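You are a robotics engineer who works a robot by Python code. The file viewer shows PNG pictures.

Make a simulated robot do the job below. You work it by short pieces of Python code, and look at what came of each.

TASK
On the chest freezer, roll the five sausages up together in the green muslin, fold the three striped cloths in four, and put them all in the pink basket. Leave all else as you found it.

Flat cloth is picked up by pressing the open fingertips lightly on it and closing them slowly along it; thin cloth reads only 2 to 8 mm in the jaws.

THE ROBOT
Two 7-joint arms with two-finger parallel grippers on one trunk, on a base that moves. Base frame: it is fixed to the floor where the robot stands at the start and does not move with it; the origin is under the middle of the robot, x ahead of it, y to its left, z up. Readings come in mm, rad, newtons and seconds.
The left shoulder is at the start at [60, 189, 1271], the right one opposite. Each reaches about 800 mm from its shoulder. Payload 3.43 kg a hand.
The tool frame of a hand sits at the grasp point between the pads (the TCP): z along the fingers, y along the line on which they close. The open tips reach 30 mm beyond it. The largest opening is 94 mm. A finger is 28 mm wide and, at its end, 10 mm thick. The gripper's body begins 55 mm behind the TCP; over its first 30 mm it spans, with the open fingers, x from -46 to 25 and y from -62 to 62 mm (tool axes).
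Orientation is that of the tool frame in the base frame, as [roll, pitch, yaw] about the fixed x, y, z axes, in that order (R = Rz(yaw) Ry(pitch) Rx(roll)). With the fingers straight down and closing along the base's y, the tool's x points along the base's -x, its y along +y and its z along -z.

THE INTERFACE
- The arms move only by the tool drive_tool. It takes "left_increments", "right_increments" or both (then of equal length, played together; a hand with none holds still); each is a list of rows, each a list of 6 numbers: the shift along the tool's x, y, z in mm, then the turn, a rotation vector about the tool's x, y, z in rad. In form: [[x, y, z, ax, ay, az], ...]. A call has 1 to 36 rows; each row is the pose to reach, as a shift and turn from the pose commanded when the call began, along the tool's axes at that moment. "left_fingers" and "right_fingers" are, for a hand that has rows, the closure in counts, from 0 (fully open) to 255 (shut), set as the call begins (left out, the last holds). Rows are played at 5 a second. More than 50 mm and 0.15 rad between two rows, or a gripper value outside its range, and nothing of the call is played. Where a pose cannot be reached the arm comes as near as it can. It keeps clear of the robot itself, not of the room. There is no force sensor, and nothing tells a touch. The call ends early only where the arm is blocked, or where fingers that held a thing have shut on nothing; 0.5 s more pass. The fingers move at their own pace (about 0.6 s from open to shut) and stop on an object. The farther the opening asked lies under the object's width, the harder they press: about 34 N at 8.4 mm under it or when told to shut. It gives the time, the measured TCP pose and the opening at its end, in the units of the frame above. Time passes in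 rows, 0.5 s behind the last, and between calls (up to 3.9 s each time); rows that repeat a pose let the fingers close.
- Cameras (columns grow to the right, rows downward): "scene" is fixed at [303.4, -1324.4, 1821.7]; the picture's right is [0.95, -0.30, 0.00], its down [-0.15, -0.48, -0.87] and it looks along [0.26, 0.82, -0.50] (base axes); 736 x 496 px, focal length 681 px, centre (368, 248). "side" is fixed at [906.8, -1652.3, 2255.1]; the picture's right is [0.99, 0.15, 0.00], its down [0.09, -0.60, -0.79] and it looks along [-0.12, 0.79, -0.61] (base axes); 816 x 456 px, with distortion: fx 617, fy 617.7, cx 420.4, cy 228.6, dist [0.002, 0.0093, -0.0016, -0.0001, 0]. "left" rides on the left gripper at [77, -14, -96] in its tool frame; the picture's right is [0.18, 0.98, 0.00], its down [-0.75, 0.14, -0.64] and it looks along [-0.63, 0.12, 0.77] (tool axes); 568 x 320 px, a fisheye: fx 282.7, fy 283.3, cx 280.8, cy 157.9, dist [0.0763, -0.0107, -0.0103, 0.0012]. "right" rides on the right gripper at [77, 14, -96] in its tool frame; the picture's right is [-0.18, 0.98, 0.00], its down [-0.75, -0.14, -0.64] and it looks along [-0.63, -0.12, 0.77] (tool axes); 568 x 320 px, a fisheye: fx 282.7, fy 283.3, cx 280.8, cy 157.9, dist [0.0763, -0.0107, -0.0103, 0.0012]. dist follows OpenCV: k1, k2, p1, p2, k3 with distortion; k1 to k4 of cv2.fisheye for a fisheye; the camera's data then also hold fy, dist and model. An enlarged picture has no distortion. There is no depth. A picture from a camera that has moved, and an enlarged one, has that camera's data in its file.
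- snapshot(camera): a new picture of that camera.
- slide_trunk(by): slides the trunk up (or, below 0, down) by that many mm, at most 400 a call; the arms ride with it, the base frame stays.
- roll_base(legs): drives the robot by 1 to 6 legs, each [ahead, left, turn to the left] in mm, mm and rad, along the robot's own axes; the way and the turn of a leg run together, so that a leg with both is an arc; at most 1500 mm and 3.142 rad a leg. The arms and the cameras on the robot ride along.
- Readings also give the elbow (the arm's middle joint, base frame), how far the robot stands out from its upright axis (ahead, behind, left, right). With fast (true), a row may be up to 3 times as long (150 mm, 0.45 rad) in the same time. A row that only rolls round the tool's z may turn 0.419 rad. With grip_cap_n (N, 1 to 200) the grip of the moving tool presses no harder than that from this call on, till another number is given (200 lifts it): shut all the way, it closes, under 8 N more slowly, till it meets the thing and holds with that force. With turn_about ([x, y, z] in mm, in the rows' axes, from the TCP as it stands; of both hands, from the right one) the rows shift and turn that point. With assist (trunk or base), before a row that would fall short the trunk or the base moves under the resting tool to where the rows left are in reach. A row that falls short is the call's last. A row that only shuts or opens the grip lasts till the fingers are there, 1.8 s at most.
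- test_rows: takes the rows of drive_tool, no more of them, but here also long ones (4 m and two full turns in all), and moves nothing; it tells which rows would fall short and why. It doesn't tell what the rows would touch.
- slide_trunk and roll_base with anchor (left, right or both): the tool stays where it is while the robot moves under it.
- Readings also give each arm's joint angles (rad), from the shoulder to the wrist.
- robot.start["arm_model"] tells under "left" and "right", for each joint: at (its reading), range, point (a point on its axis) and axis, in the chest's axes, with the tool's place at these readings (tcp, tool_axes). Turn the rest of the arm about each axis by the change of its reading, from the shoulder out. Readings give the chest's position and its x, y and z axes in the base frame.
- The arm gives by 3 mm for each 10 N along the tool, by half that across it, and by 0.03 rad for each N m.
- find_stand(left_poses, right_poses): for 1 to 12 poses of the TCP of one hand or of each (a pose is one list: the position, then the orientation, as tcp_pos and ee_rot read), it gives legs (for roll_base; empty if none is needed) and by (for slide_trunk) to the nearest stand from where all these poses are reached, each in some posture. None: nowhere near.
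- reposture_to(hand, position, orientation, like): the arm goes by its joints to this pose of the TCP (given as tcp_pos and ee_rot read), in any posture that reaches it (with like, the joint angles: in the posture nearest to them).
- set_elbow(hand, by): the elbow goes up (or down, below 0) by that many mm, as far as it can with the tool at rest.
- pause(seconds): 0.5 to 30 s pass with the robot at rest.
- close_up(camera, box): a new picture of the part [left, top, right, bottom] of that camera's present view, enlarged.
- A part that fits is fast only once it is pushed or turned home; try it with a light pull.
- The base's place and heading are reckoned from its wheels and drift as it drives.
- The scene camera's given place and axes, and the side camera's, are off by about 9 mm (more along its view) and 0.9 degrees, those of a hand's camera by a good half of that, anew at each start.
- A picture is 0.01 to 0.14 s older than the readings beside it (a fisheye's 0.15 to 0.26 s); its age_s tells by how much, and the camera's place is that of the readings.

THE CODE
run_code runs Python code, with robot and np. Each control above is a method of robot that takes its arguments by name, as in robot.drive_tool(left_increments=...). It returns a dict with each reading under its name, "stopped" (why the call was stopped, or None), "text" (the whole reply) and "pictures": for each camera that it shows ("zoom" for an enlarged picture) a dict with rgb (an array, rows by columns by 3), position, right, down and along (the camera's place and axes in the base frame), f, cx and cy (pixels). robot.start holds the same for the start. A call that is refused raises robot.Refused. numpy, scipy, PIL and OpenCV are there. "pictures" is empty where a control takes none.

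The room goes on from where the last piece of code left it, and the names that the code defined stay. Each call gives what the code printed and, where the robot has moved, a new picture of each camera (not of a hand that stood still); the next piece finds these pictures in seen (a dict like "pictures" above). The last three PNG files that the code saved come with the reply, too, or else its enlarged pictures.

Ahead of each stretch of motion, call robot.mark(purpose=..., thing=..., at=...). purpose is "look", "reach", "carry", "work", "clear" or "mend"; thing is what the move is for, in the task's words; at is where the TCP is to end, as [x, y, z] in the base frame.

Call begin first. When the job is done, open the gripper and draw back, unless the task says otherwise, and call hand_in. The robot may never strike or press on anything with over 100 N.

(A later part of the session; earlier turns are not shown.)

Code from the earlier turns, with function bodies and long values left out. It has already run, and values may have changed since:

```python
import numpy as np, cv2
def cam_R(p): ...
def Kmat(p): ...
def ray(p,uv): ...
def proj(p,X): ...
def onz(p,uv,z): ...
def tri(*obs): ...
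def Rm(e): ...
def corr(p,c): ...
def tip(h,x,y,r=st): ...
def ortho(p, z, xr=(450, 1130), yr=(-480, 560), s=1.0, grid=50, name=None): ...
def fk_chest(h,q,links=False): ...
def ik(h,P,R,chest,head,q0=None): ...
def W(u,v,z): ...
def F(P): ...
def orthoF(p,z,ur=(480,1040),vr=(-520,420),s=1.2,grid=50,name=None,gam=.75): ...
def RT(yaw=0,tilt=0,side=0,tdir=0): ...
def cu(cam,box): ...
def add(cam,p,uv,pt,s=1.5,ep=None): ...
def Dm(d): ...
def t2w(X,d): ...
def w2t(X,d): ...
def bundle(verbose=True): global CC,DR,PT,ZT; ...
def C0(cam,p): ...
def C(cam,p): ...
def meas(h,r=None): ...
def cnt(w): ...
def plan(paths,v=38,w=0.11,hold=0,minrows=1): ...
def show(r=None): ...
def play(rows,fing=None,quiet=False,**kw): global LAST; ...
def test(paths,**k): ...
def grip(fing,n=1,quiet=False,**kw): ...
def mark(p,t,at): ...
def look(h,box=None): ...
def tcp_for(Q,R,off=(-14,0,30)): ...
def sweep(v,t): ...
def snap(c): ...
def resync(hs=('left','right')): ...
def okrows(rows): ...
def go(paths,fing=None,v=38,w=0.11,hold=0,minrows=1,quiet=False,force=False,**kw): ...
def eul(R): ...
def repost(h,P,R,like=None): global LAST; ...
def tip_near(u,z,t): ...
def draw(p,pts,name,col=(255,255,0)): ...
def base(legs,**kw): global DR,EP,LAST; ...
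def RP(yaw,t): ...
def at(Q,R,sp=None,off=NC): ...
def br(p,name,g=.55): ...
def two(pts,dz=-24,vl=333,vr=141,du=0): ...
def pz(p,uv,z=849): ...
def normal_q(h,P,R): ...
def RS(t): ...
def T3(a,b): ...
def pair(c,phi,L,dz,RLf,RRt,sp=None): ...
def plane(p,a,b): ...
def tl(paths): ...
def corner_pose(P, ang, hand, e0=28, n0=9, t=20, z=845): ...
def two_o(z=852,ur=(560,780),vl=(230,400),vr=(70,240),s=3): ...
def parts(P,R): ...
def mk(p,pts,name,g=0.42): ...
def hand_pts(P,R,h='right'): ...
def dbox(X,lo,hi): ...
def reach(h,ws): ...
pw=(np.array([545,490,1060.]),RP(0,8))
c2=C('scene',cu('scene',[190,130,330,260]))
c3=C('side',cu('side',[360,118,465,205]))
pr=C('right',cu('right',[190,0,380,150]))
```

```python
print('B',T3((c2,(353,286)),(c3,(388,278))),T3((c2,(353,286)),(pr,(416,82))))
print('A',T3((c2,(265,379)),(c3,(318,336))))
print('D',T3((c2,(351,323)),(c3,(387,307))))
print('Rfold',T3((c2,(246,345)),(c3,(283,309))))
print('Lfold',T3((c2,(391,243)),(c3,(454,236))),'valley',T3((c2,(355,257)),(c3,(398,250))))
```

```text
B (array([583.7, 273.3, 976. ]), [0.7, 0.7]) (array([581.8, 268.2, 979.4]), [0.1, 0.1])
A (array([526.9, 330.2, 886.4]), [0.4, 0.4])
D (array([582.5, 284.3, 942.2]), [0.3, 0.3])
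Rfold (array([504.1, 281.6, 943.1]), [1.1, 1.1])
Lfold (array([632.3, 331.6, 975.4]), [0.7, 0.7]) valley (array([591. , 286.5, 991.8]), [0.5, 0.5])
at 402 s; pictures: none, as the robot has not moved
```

```python
R1_=RT(77,16,tdir=3)
lay_=[at(np.array([572,266,1150.]),RT(95,16,tdir=21)),at(np.array([566,262,1130.]),R1_),at(np.array([584,257,1112.]),R1_,14),at(np.array([625,246,1090.]),R1_,20),at(np.array([685,230,1035.]),RT(77,17,tdir=6),24),at(np.array([755,211,955.]),RT(77,21,tdir=15),26),at(np.array([815,195,885.]),RT(77,27,tdir=24),24)]
pl_=[pw,pw,pw,pw,(np.array([552,475,1040.]),RP(0,10)),(np.array([560,450,1005.]),RP(0,12)),(np.array([562,420,980.]),RP(0,15))]
mark('work','black striped cloth',lay_[-1][0])
go({'left':pl_,'right':lay_},w=0.09)
c2=C('scene',cu('scene',[225,180,375,281])); br(c2,'o2.png',0.42)
c3=C('side',cu('side',[380,170,485,232])); br(c3,'o3.png',0.42)
pl=snap('left'); orthoF(pl,851,ur=(520,840),vr=(90,400),s=3,grid=20,name='o1.png',gam=0.45)
```

```text
left F [563.  420.5 979.7] cmd-err [ 1.   0.5 -0.3] rot [-0.002, 0.006, 0.001] w 33.9 q [0.59, -0.03, 1.42, 1.47, 1.17, 0.16, -1.74]
right F [805.  202.6 915.2] cmd-err [ 0.2 -0.2 -0.4] rot [0.001, -0.001, 0.001] w 2.6 q [-0.56, 1.26, 0.35, 0.84, -0.28, 0.23, -0.52]
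t 408.1 stopped None chest z 1276.8
at 408 s; pictures: scene, right, left, side, o2.png, o3.png, o1.png
```

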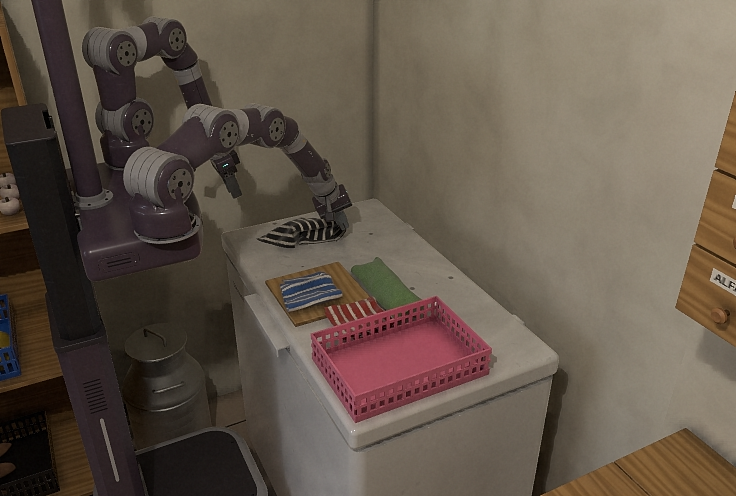

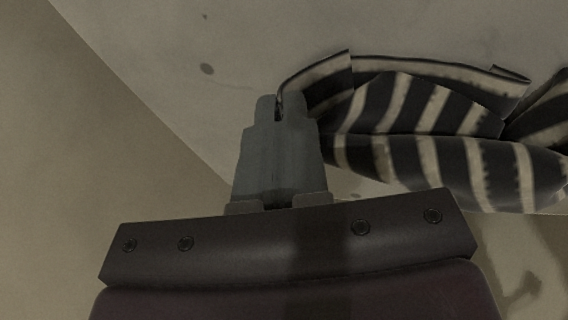

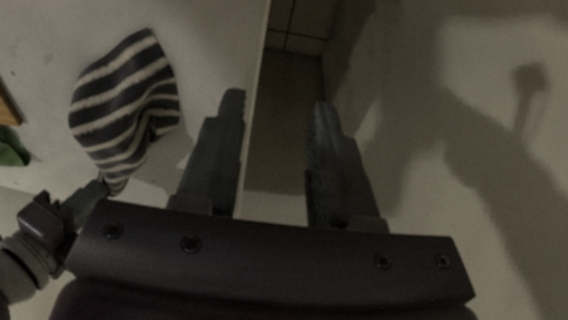

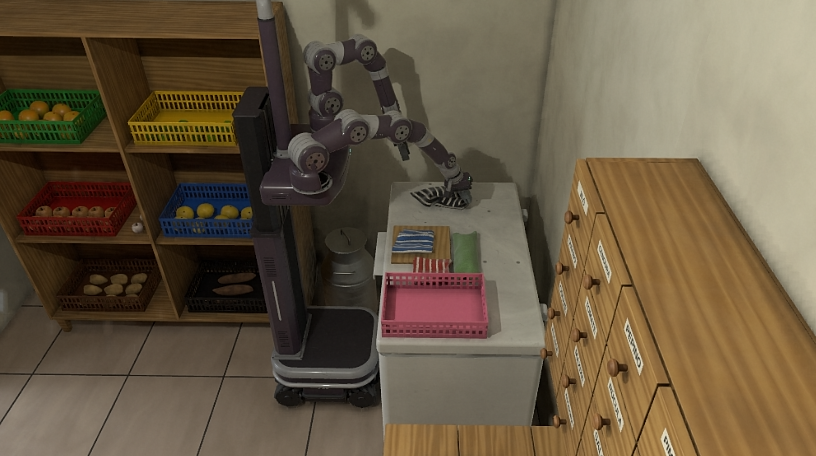

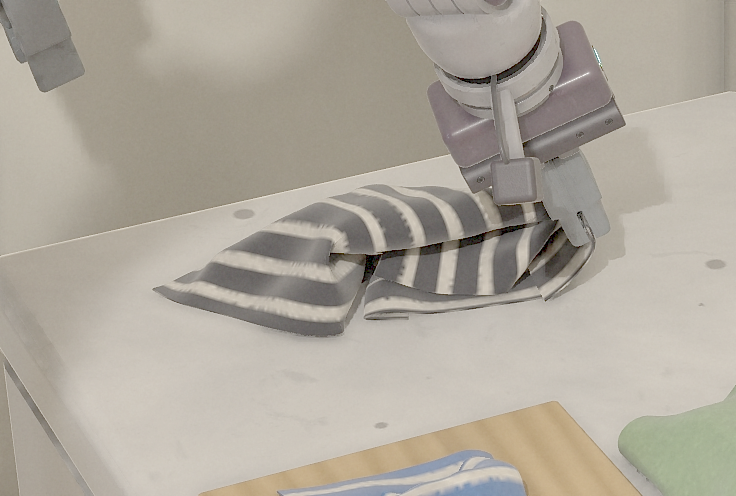

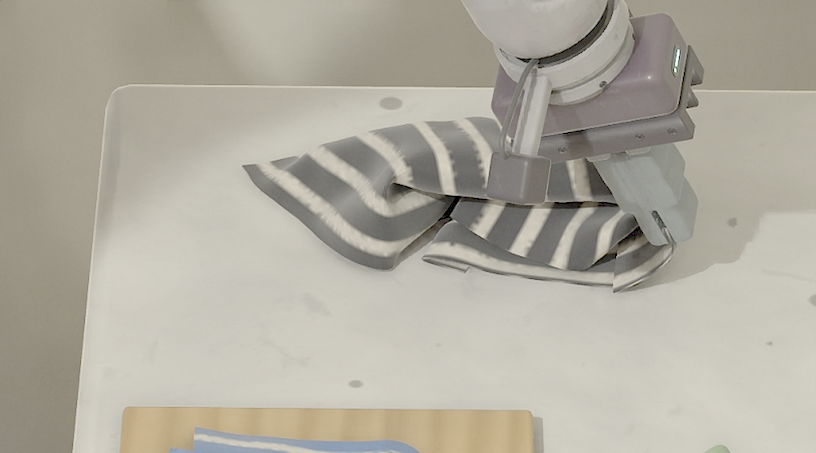

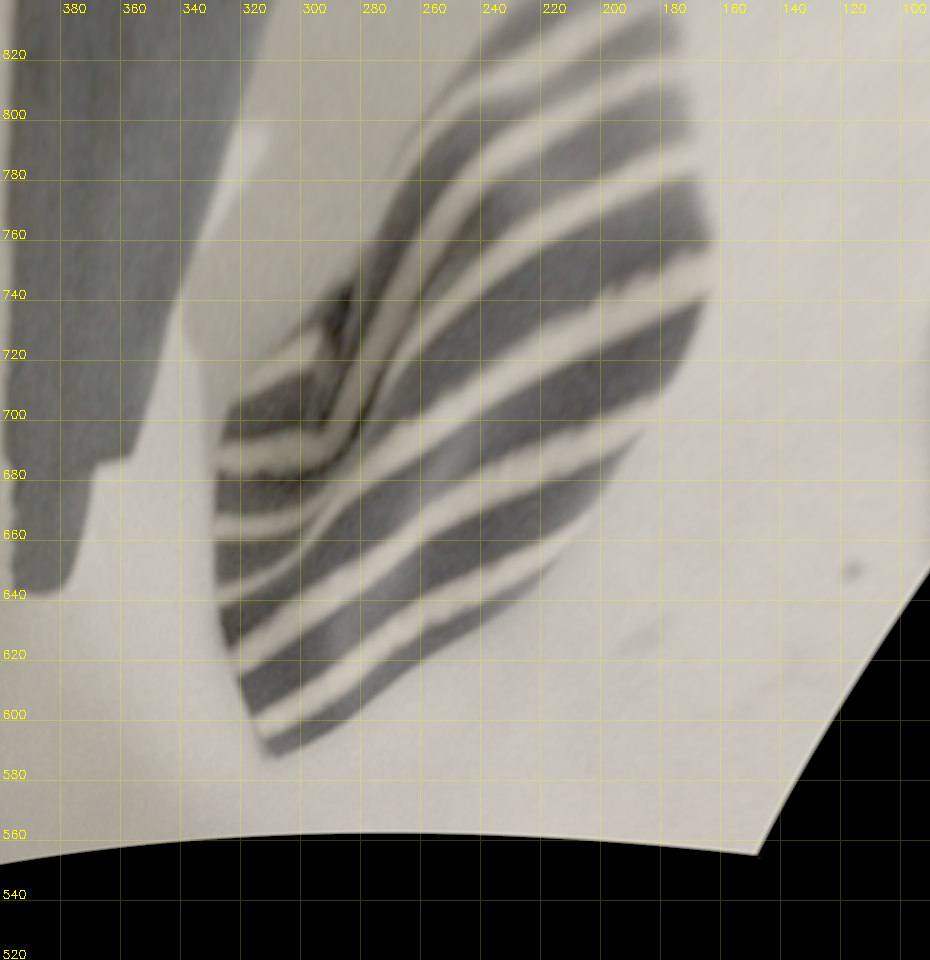

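```python
print('A',T3((c2,(152,290)),(c3,(243,166))),'hem',T3((c2,(230,312)),(c3,(305,224))),'Rfold',T3((c2,(335,336)),(c3,(385,270))))
Q,RC=corner_pose((587,313),-55,'left',e0=27,n0=7,t=18)
mark('reach','black striped cloth',at(Q,RC)[0])
go({'left':[(np.array([580,345,950.]),RP(20,17)),at(Q+[0,0,36],RC,25)]},fing={'left':33})
pl=C('left',cu('left',[150,0,430,210])); br(pl,'o2.png',0.42)
orthoF(pl,849,ur=(560,690),vr=(220,350),s=6,grid=20,name='o1.png',gam=0.45)
```

```text
A (array([586.3, 315.9, 847. ]), [0.0, 0.0]) hem (array([620.6, 274. , 841.4]), [3.3, 3.3]) Rfold (array([665.2, 225.1, 842.2]), [0.2, 0.2])
Traceback (most recent call last):
  File "code178", line 4, in <module>
    go({'left':[(np.array([580,345,950.]),RP(20,17)),at(Q+[0,0,36],RC,25)]},fing={'left':33})
    ~~^^^^^^^^^^^^^^^^^^^^^^^^^^^^^^^^^^^^^^^^^^^^^^^^^^^^^^^^^^^^^^^^^^^^^^^^^^^^^^^^^^^^^^^
  File "code37", line 14, in go
    if not ok and not force: raise RuntimeError('not played: '+txt)
                             ^^^^^^^^^^^^^^^^^^^^^^^^^^^^^^^^^^^^^^
RuntimeError: not played: left hand would fall short: row 4, 5, 6, 7, 8 (row 4: joint 3 at its end (1 is at the shoulder); short by 19.0 mm and 0.087 rad; another posture of the arm reaches the last pose; with assist the robot looks for a place from which the rows are in reach)
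at 408 s; pictures: scene, side
```

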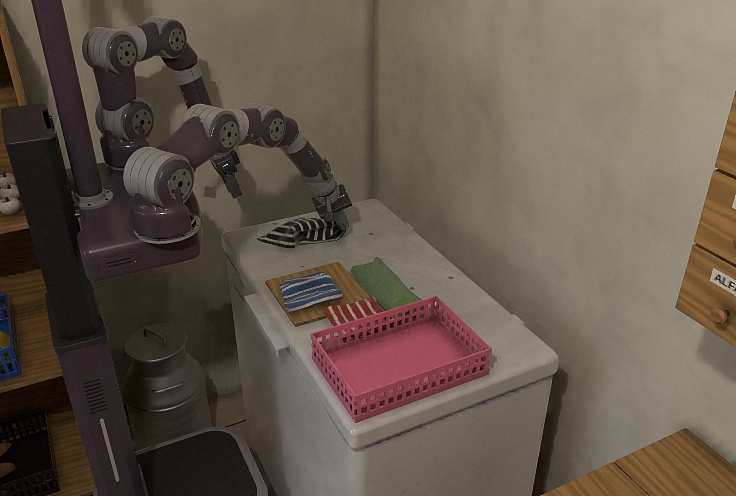

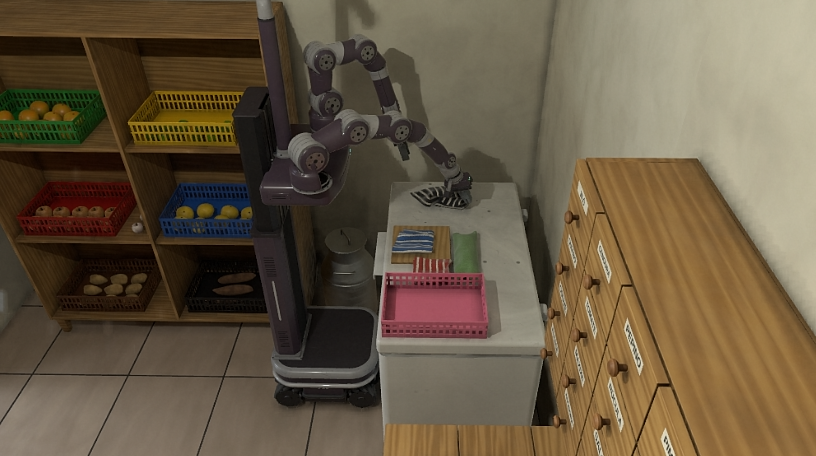

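```python
for tm,tf in [(4,12),(6,14),(2,8),(8,18),(25,20),(0,18)]:
    Q,RC=corner_pose((587,313),-53,'left',e0=27,n0=7,t=tf)
    print(tm,tf); test({'left':[(np.array([595,350,955.]),RP(20,tm)),at(Q+[0,0,36],RC,25),at(Q,RC,25)]})
```

```text
4 12
10 rows: every row is in reach
6 14
10 rows: every row is in reach
2 8
10 rows: every row is in reach
8 18
10 rows: every row is in reach
25 20
9 rows: left hand would fall short: row 4, 5, 6, 7, 8, 9 (row 4: joint 3, 5, 7 at its end (1 is at the shoulder); short by 23.0 mm and 0.105 rad; another posture of the arm reaches the last pose; with assist the robot looks for a place from which the rows are in reach)
0 18
11 rows: every row is in reach
at 408 s; pictures: scene, side
```

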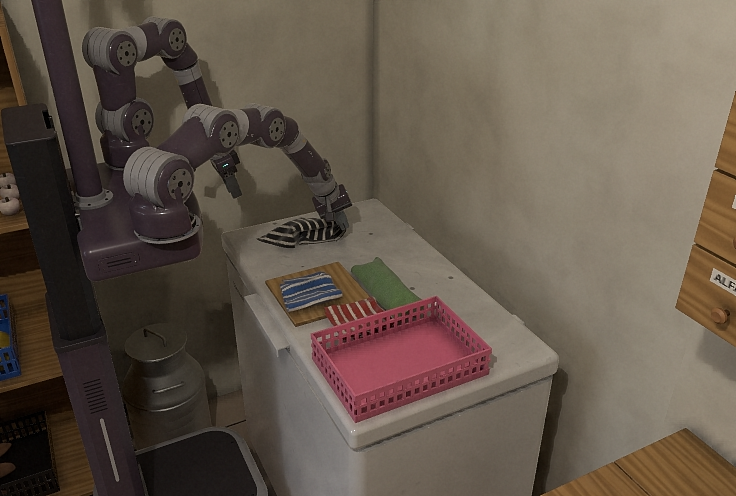

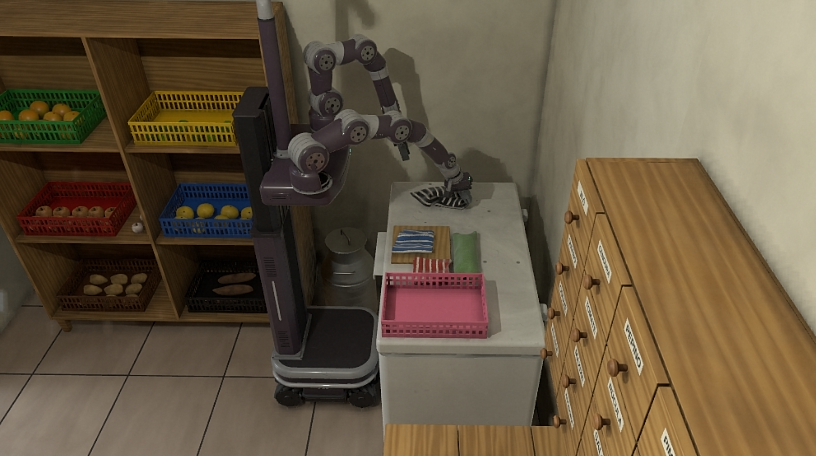

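```python
Q,RC=corner_pose((587,313),-53,'left',e0=29,n0=7,t=11)
mark('reach','black striped cloth',at(Q,RC)[0])
go({'left':[(np.array([595,350,955.]),RP(20,4)),at(Q+[0,0,38],RC,25)]},fing={'left':31})
pl=C('left',cu('left',[150,0,430,210])); br(pl,'o2.png',0.42)
orthoF(pl,849,ur=(560,690),vr=(220,350),s=6,grid=20,name='o1.png',gam=0.45)
```

```text
left F [616.6 299.  915.1] cmd-err [ 0.1  0.1 -0. ] rot [-0.005, -0.0, 0.001] w 31.0 q [0.02, 0.4, 1.22, 1.37, 1.52, -0.11, -0.9]
right F [804.9 202.9 915.7] cmd-err [-0.   0.1  0.1] rot [0.001, -0.001, 0.001] w 2.6 q [-0.56, 1.25, 0.35, 0.84, -0.29, 0.23, -0.52]
t 410.3 stopped None chest z 1276.8
at 410 s; pictures: scene, left, side, o2.png, o1.png
```

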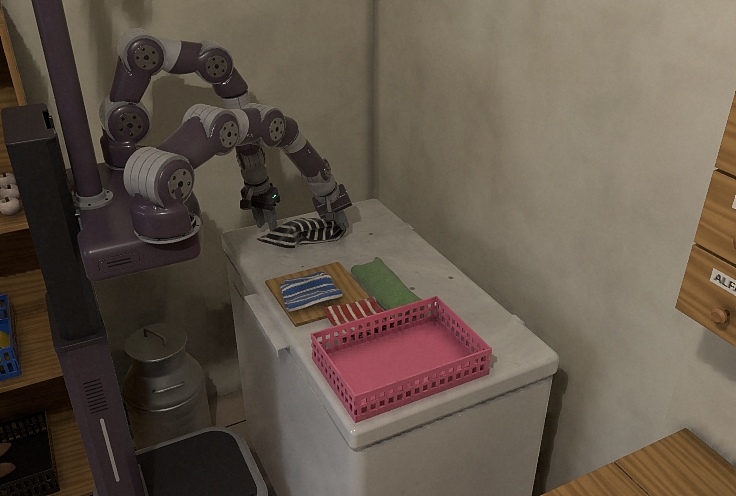

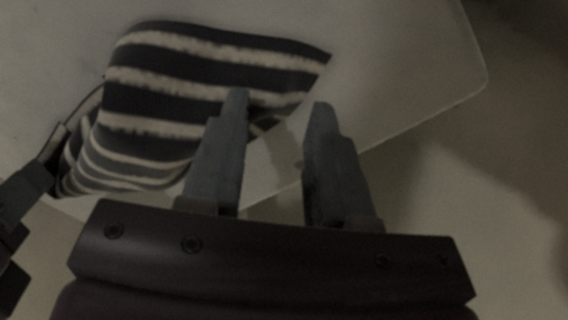

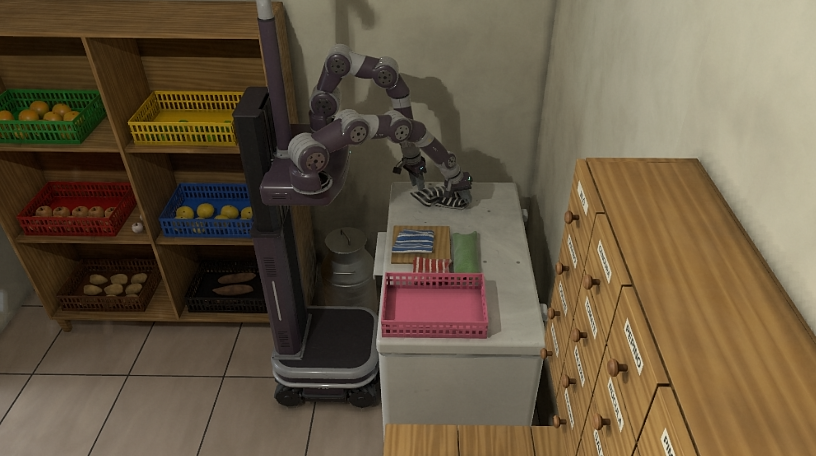

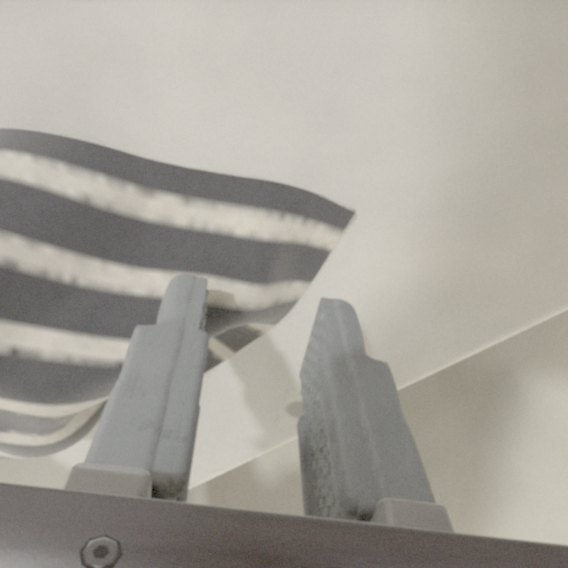

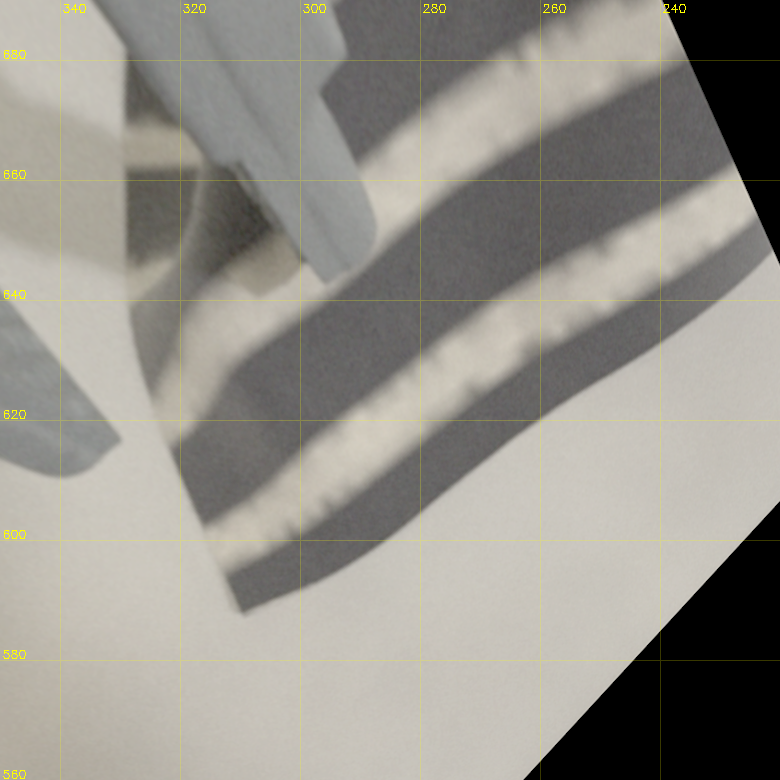

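```python
Q,RC=corner_pose((588,310),-57,'left',e0=29,n0=7,t=11,z=844.8)
go({'left':[at(Q+[0,0,12],RC,16),at(Q,RC,7)]})
go({'left':[at(Q,RC)]},fing={'left':0},grip_cap_n=16,hold=4)
pl=C('left',cu('left',[170,10,400,190])); br(pl,'o1.png',0.42)
c2=C('scene',cu('scene',[240,200,360,281])); br(c2,'o2.png',0.42)
```

```text
left F [616.7 293.6 880.6] cmd-err [ 0.3 -0.2  3.7] rot [-0.001, 0.002, -0.003] w 31.0 q [0.0, 0.48, 1.33, 1.17, 1.44, -0.1, -0.88]
right F [804.2 202.3 915.8] cmd-err [-0.7 -0.5  0.2] rot [0.001, -0.001, 0.001] w 2.6 q [-0.56, 1.26, 0.35, 0.84, -0.28, 0.23, -0.52]
t 411.7 stopped None chest z 1276.8
left F [616.9 293.6 880.5] cmd-err [ 0.5 -0.2  3.6] rot [-0.001, -0.001, -0.002] w 2.6 q [0.0, 0.48, 1.34, 1.17, 1.44, -0.1, -0.88]
right F [804.5 202.3 915.9] cmd-err [-0.4 -0.4  0.3] rot [0.001, -0.001, 0.001] w 2.6 q [-0.56, 1.26, 0.35, 0.84, -0.28, 0.23, -0.52]
t 414.7 stopped None chest z 1276.7
at 415 s; pictures: scene, left, side, o1.png, o2.png
```

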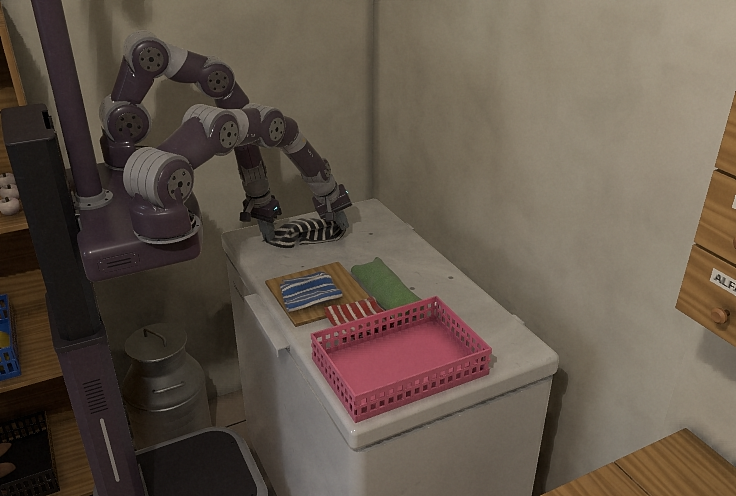

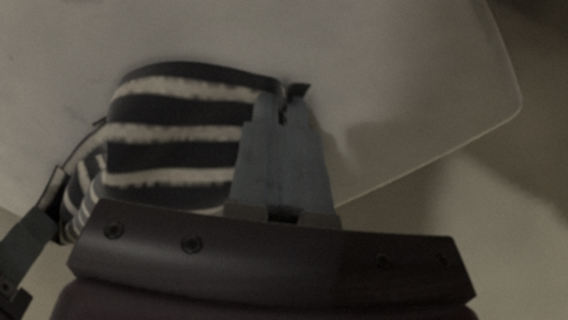

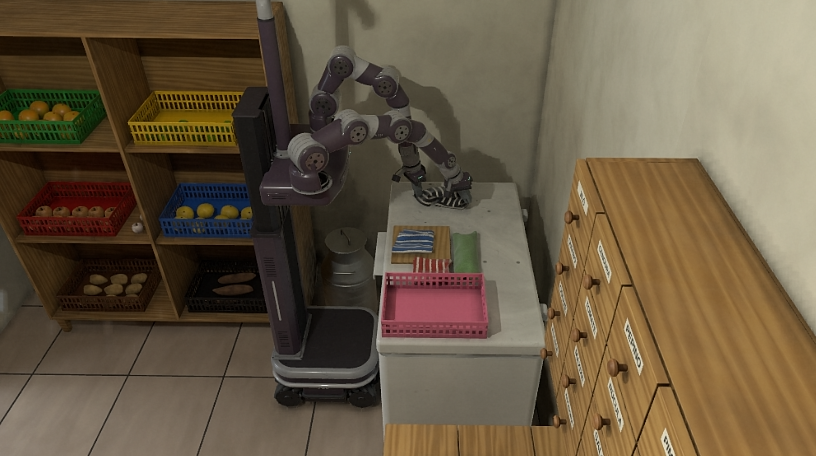

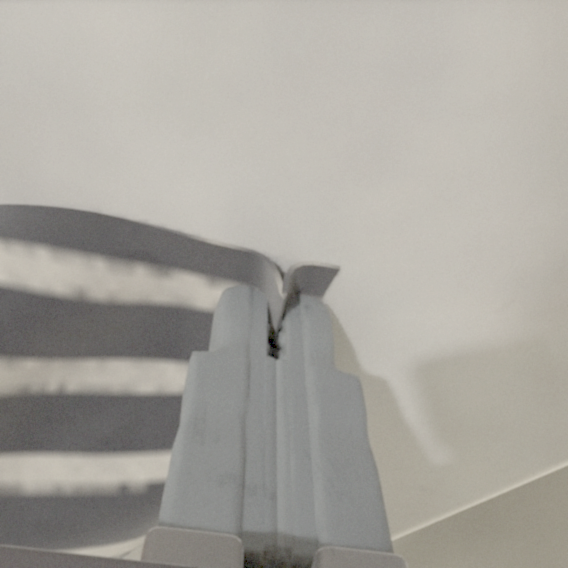

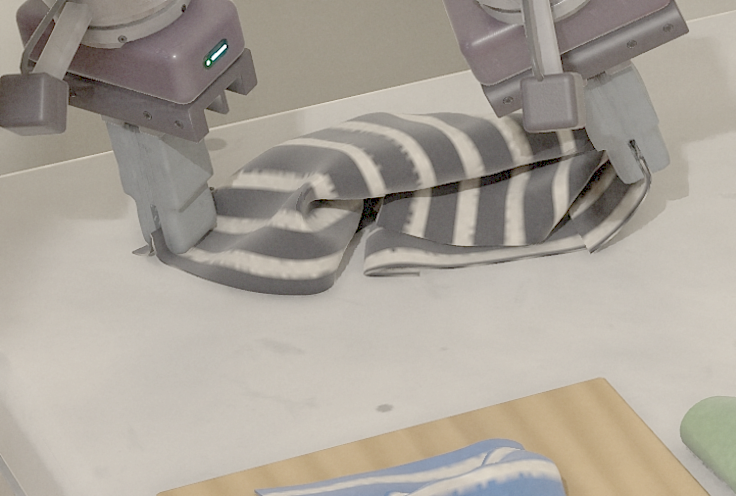

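```python
pl_=[at(np.array([598,282,885.]),RP(32,8),18),at(np.array([568,245,985.]),RP(28,2),28),at(np.array([550,200,1075.]),RP(25,0),26)]
pr_=[at(np.array([815,188,915.]),RT(90,27,tdir=24),18),at(np.array([815,155,995.]),RT(130,26,tdir=23),28),at(np.array([806,114,1078.]),RT(168,25,tdir=20),26)]
lay_l=[at(np.array([556,225,1040.]),RP(22,0)),at(np.array([570,295,960.]),RP(14,2)),at(np.array([585,362,870.]),RP(5,8))]
lay_r=[at(np.array([812,138,1043.]),RT(168,27,tdir=22)),at(np.array([822,195,970.]),RT(168,30,tdir=27)),at(np.array([826,242,905.]),RT(168,33,tdir=31))]
tl({'left':pl_+lay_l,'right':pr_+lay_r})
mark('work','black striped cloth',pl_[-1][0])
go({'left':pl_,'right':pr_},grip_cap_n=30,hold=2)
c2=C('scene',cu('scene',[220,150,400,290])); br(c2,'o2.png',0.42)
c3=C('side',cu('side',[375,135,495,230])); br(c3,'o3.png',0.42)
```

```text
left hand would fall short: row 3, 4, 5 (row 3: joint 5 at its end (1 is at the shoulder); short by 82.0 mm and 0.052 rad; another posture of the arm reaches the last pose; with assist the robot looks for a place from which the rows are in reach)
Traceback (most recent call last):
  File "code182", line 7, in <module>
    go({'left':pl_,'right':pr_},grip_cap_n=30,hold=2)
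    ~~^^^^^^^^^^^^^^^^^^^^^^^^^^^^^^^^^^^^^^^^^^^^^^^
  File "code37", line 14, in go
    if not ok and not force: raise RuntimeError('not played: '+txt)
                             ^^^^^^^^^^^^^^^^^^^^^^^^^^^^^^^^^^^^^^
RuntimeError: not played: left hand would fall short: row 11, 12, 13, 14, 15, 16, 17, 18 (row 11: joint 5 at its end (1 is at the shoulder); short by 14.0 mm and 0.017 rad; another posture of the arm reaches the last pose; with assist the robot looks for a place from which the rows are in reach)
at 415 s; pictures: scene, side
```

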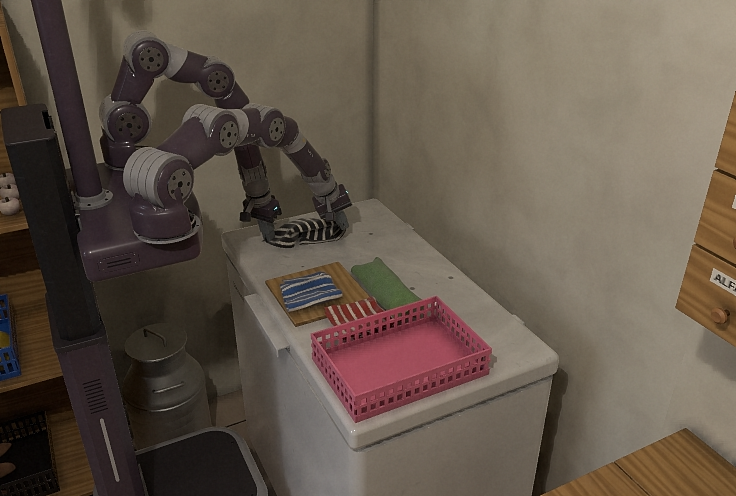

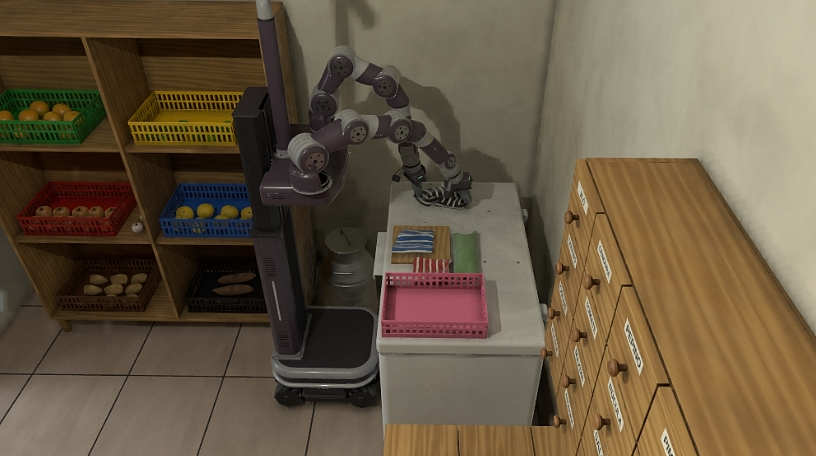

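```python
def okp(paths,**k):
    rows=plan(paths,**k)
    return 'every row' in robot.test_rows(**{h+'_increments':np.round(x,4).tolist() for h,x in rows.items()})['text'][:60]
for t1,d1,t2,d2 in [(12,0,12,-10),(14,-20,12,-20),(10,-10,8,-30),(16,10,18,0),(16,-10,16,-10),(8,-40,6,-60),(20,0,22,-5),(4,-90,4,-90),(2,33,-4,28)]:
    pl_=[at(np.array([598,282,885.]),RT(32,t1,tdir=d1),18),at(np.array([568,245,985.]),RT(28,t2,tdir=d2),28),at(np.array([550,200,1075.]),RP(25,0),26)]
    print(t1,d1,t2,d2,okp({'left':pl_,'right':pr_}))
```

```text
12 0 12 -10 True
14 -20 12 -20 True
10 -10 8 -30 True
16 10 18 0 False
16 -10 16 -10 True
8 -40 6 -60 True
20 0 22 -5 True
4 -90 4 -90 True
2 33 -4 28 True
at 415 s; pictures: scene, side
```

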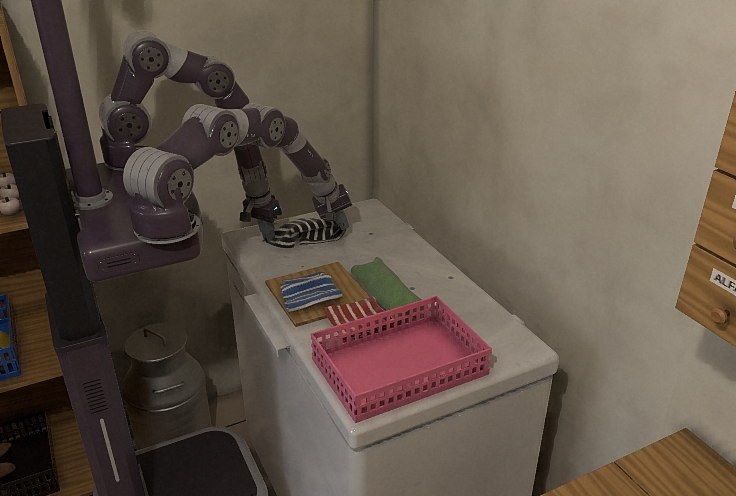

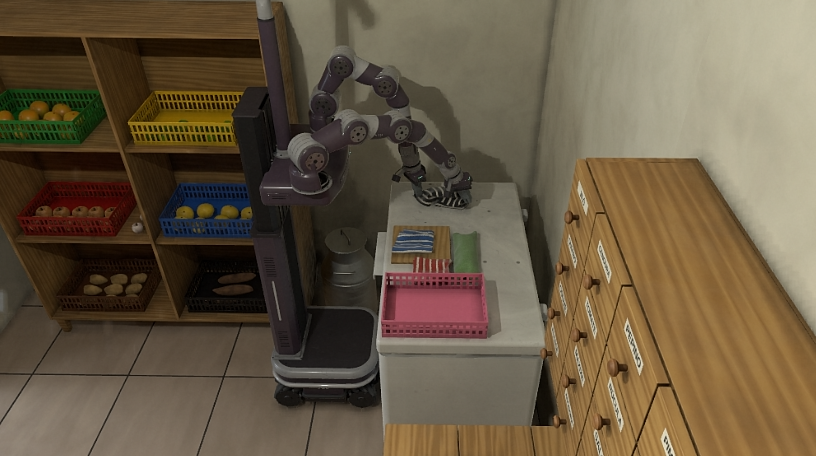

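```python
pl_=[at(np.array([598,282,885.]),RT(32,10,tdir=-10),18),at(np.array([568,245,985.]),RT(28,8,tdir=-30),28),at(np.array([550,200,1075.]),RP(25,0),26)]
mark('work','black striped cloth',pl_[-1][0])
go({'left':pl_,'right':pr_},grip_cap_n=30,hold=2)
c2=C('scene',cu('scene',[220,150,400,290])); br(c2,'o2.png',0.42)
c3=C('side',cu('side',[375,135,495,230])); br(c3,'o3.png',0.42)
```

```text
left F [ 563.   206.2 1105.4] cmd-err [0.3 0.3 0.4] rot [-0.002, 0.003, 0.005] w 2.2 q [-0.23, 0.08, 0.56, 2.07, 0.0, 0.43, 0.68]
right F [ 781.2  112.3 1100.8] cmd-err [-0.2 -0.6  0.6] rot [0.002, 0.005, -0.0] w 2.2 q [-0.43, 0.57, 0.48, 1.33, -0.1, 0.33, -2.41]
t 419.3 stopped None chest z 1278.2
at 420 s; pictures: scene, right, left, side, o2.png, o3.png
```

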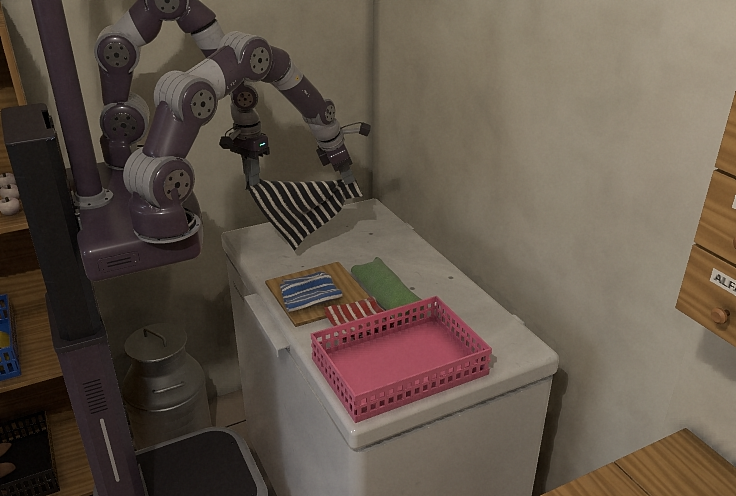

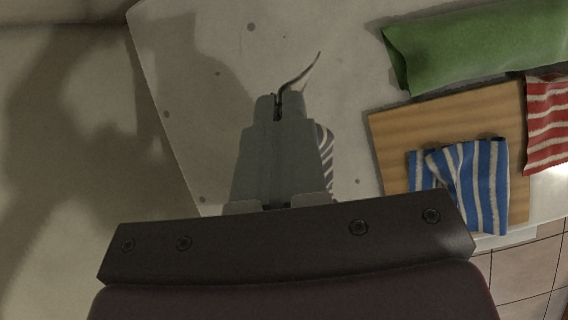

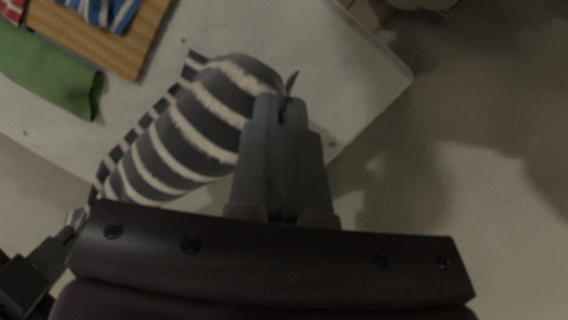

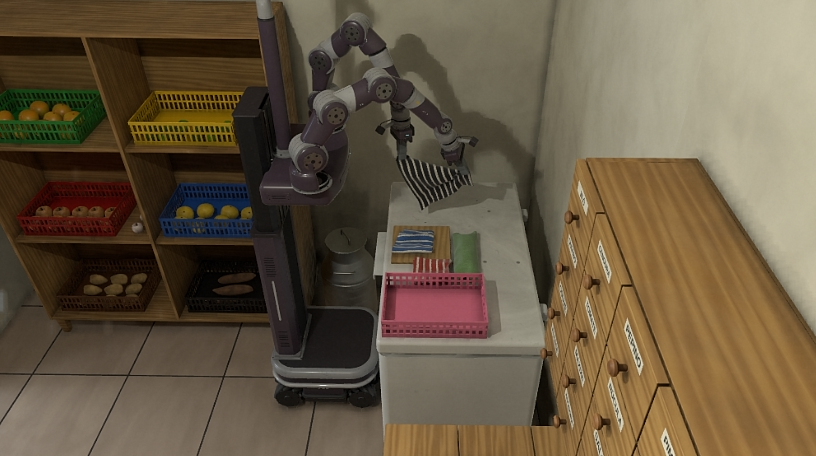

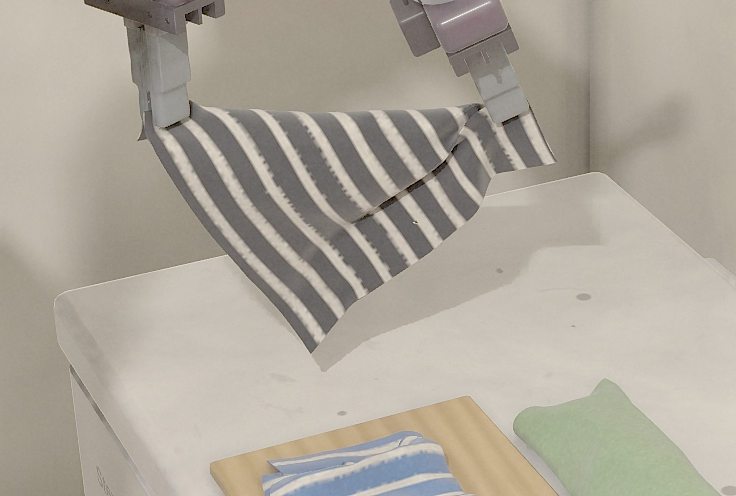

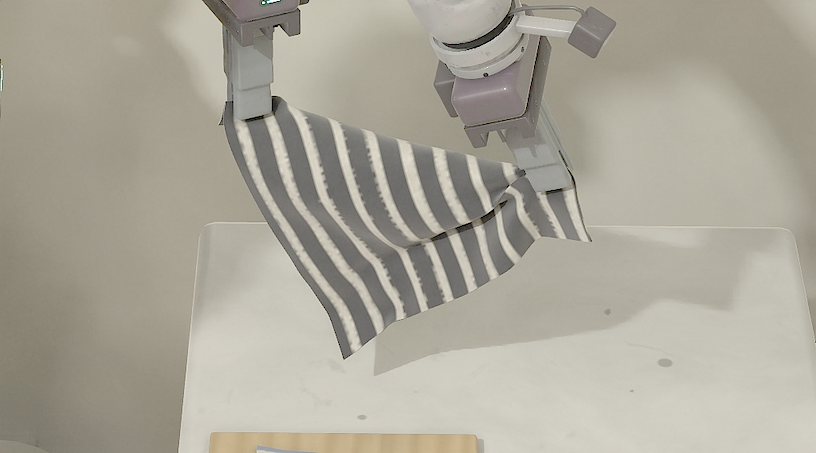

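```python
Dk,e_=T3((c2,(311,353)),(c3,(345,359))); print(Dk,e_)
assert max(e_)<3 and 860<Dk[2]<920
dz=Dk[2]-848+3
A0=np.array([550,200,1075.]); P0_=np.array([806,114,1078.]); m=np.array([0.26,0.966,0])
lay_l=[at(A0+m*6-[0,0,dz],RP(24,0),16),at(A0+m*40-[0,0,dz+16],RP(20,0),18),at(np.array([576,305,960.]),RP(12,0),24),at(np.array([590,362,872.]),RP(3,4),24)]
lay_r=[at(P0_+m*6-[0,0,dz],RT(168,25,tdir=20),16),at(P0_+m*40-[0,0,dz+16],RT(168,27,tdir=23),18),at(np.array([822,205,968.]),RT(168,31,tdir=28),24),at(np.array([826,243,905.]),RT(168,34,tdir=31),24)]
mark('work','black striped cloth',lay_l[-1][0])
go({'left':lay_l,'right':lay_r})
c2=C('scene',cu('scene',[225,180,375,281])); br(c2,'o2.png',0.42)
c3=C('side',cu('side',[380,170,485,232])); br(c3,'o3.png',0.42)
orthoF(c3,849,ur=(540,840),vr=(90,400),s=3,grid=20,name='o1.png',gam=0.45)
```

```text
[636.1 137.1 891. ] [1.8, 1.8]
left F [601.7 362.7 902.4] cmd-err [-0.2  0.1 -0.5] rot [-0.006, 0.002, 0.003] w 2.2 q [0.3, 0.55, 1.07, 1.39, 0.3, 0.07, -0.54]
right F [799.6 237.7 924.3] cmd-err [ 0.1 -0.5  0.2] rot [-0.0, -0.003, -0.004] w 2.2 q [-0.61, 1.18, 0.54, 0.72, -0.39, 0.11, -1.95]
t 423.1 stopped None chest z 1277.9
at 423 s; pictures: scene, right, left, side, o2.png, o3.png, o1.png
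```

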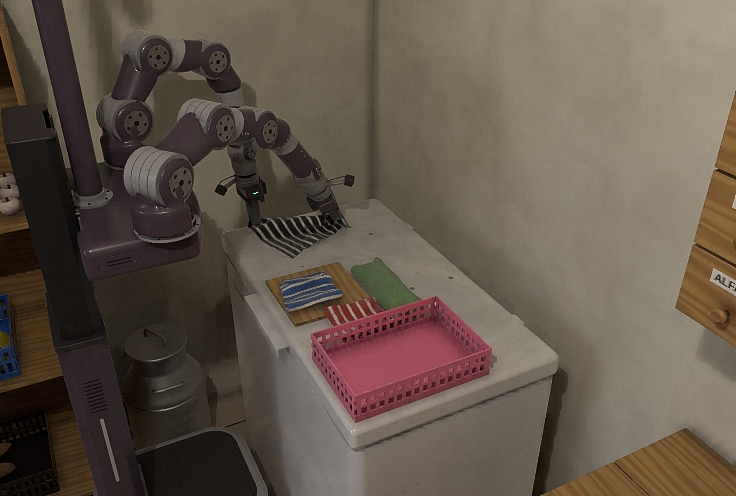

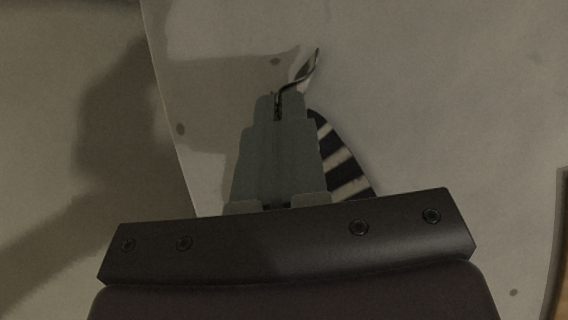

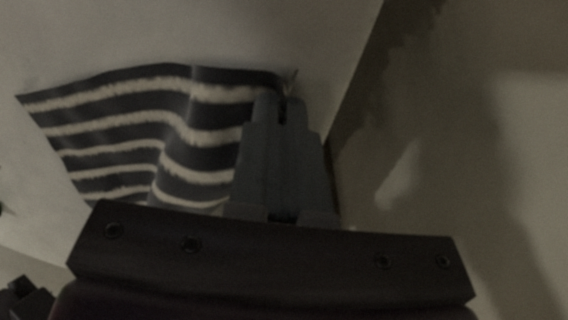

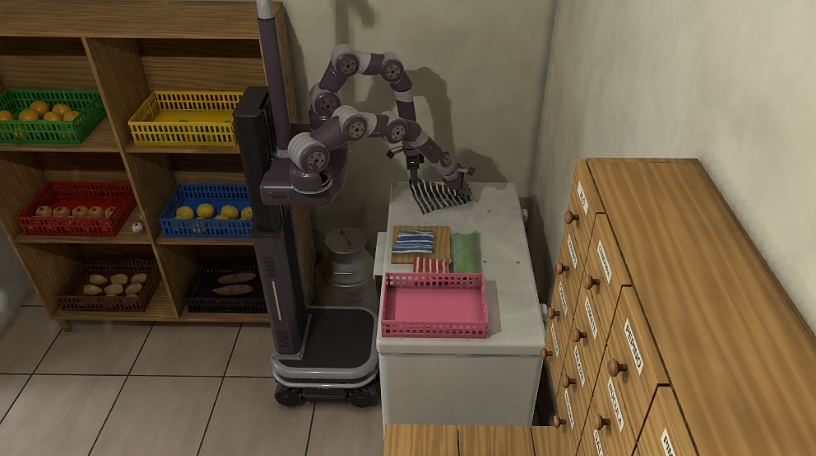

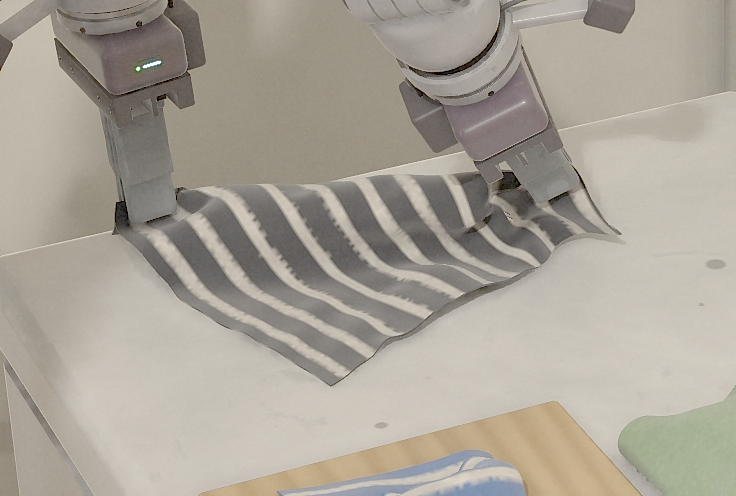

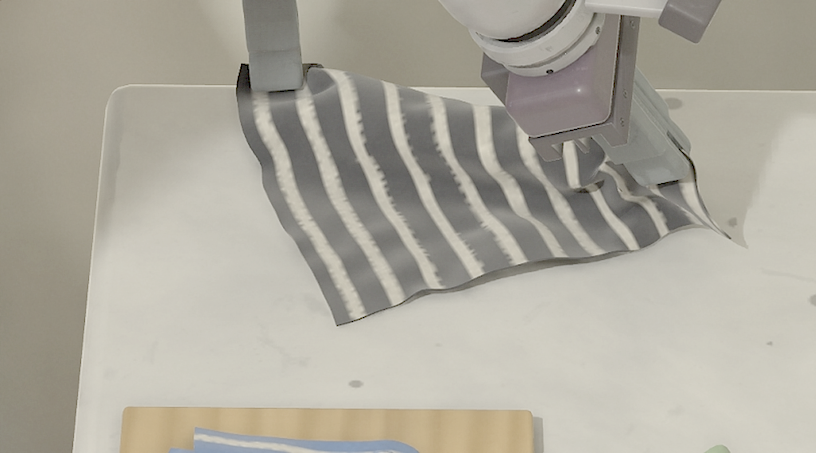

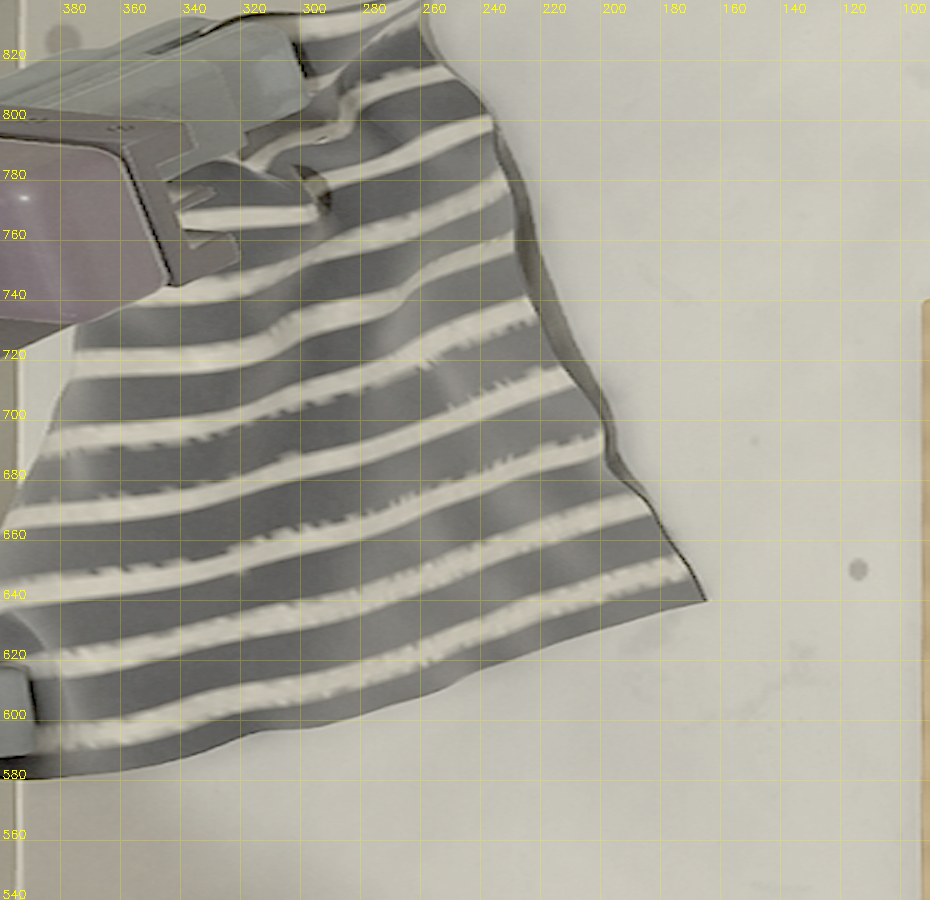

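```python
QD,RDd=corner_pose((640,165),104,'right',e0=29,n0=7,t=12)
mark('reach','black striped cloth',at(QD,RDd)[0])
pr_=[at(np.array([826,243,906.]),RT(168,34,tdir=31),2),at(np.array([812,228,945.]),RT(160,30,tdir=31),22),at(np.array([735,195,940.]),RT(90,16,tdir=25)),at(QD+[0,0,32],RDd,22)]
pl_=[at(np.array([590,362,872.]),RP(3,4))]*2+[at(np.array([592,356,871.]),RP(8,4)),at(np.array([594,351,870.]),RP(12,4))]
go({'left':pl_,'right':pr_},fing={'right':31},w=0.145)
pr=C('right',cu('right',[150,0,430,210])); br(pr,'o2.png',0.42)
orthoF(pr,849,ur=(590,710),vr=(130,260),s=6,grid=20,name='o1.png',gam=0.45)
```

```text
left F [605.9 353.5 900.4] cmd-err [ 0.3  0.  -0.5] rot [-0.001, 0.002, 0.002] w 2.2 q [0.26, 0.66, 0.89, 1.52, 0.32, 0.0, -0.36]
right F [646.4 196.1 910. ] cmd-err [-0.6 -0.5  0.7] rot [-0.0, 0.0, 0.0] w 31.4 q [-0.75, 0.81, 0.9, 0.92, -0.31, 0.34, 0.79]
t 429.3 stopped None chest z 1277.9
at 429 s; pictures: scene, right, left, side, o2.png, o1.png
```

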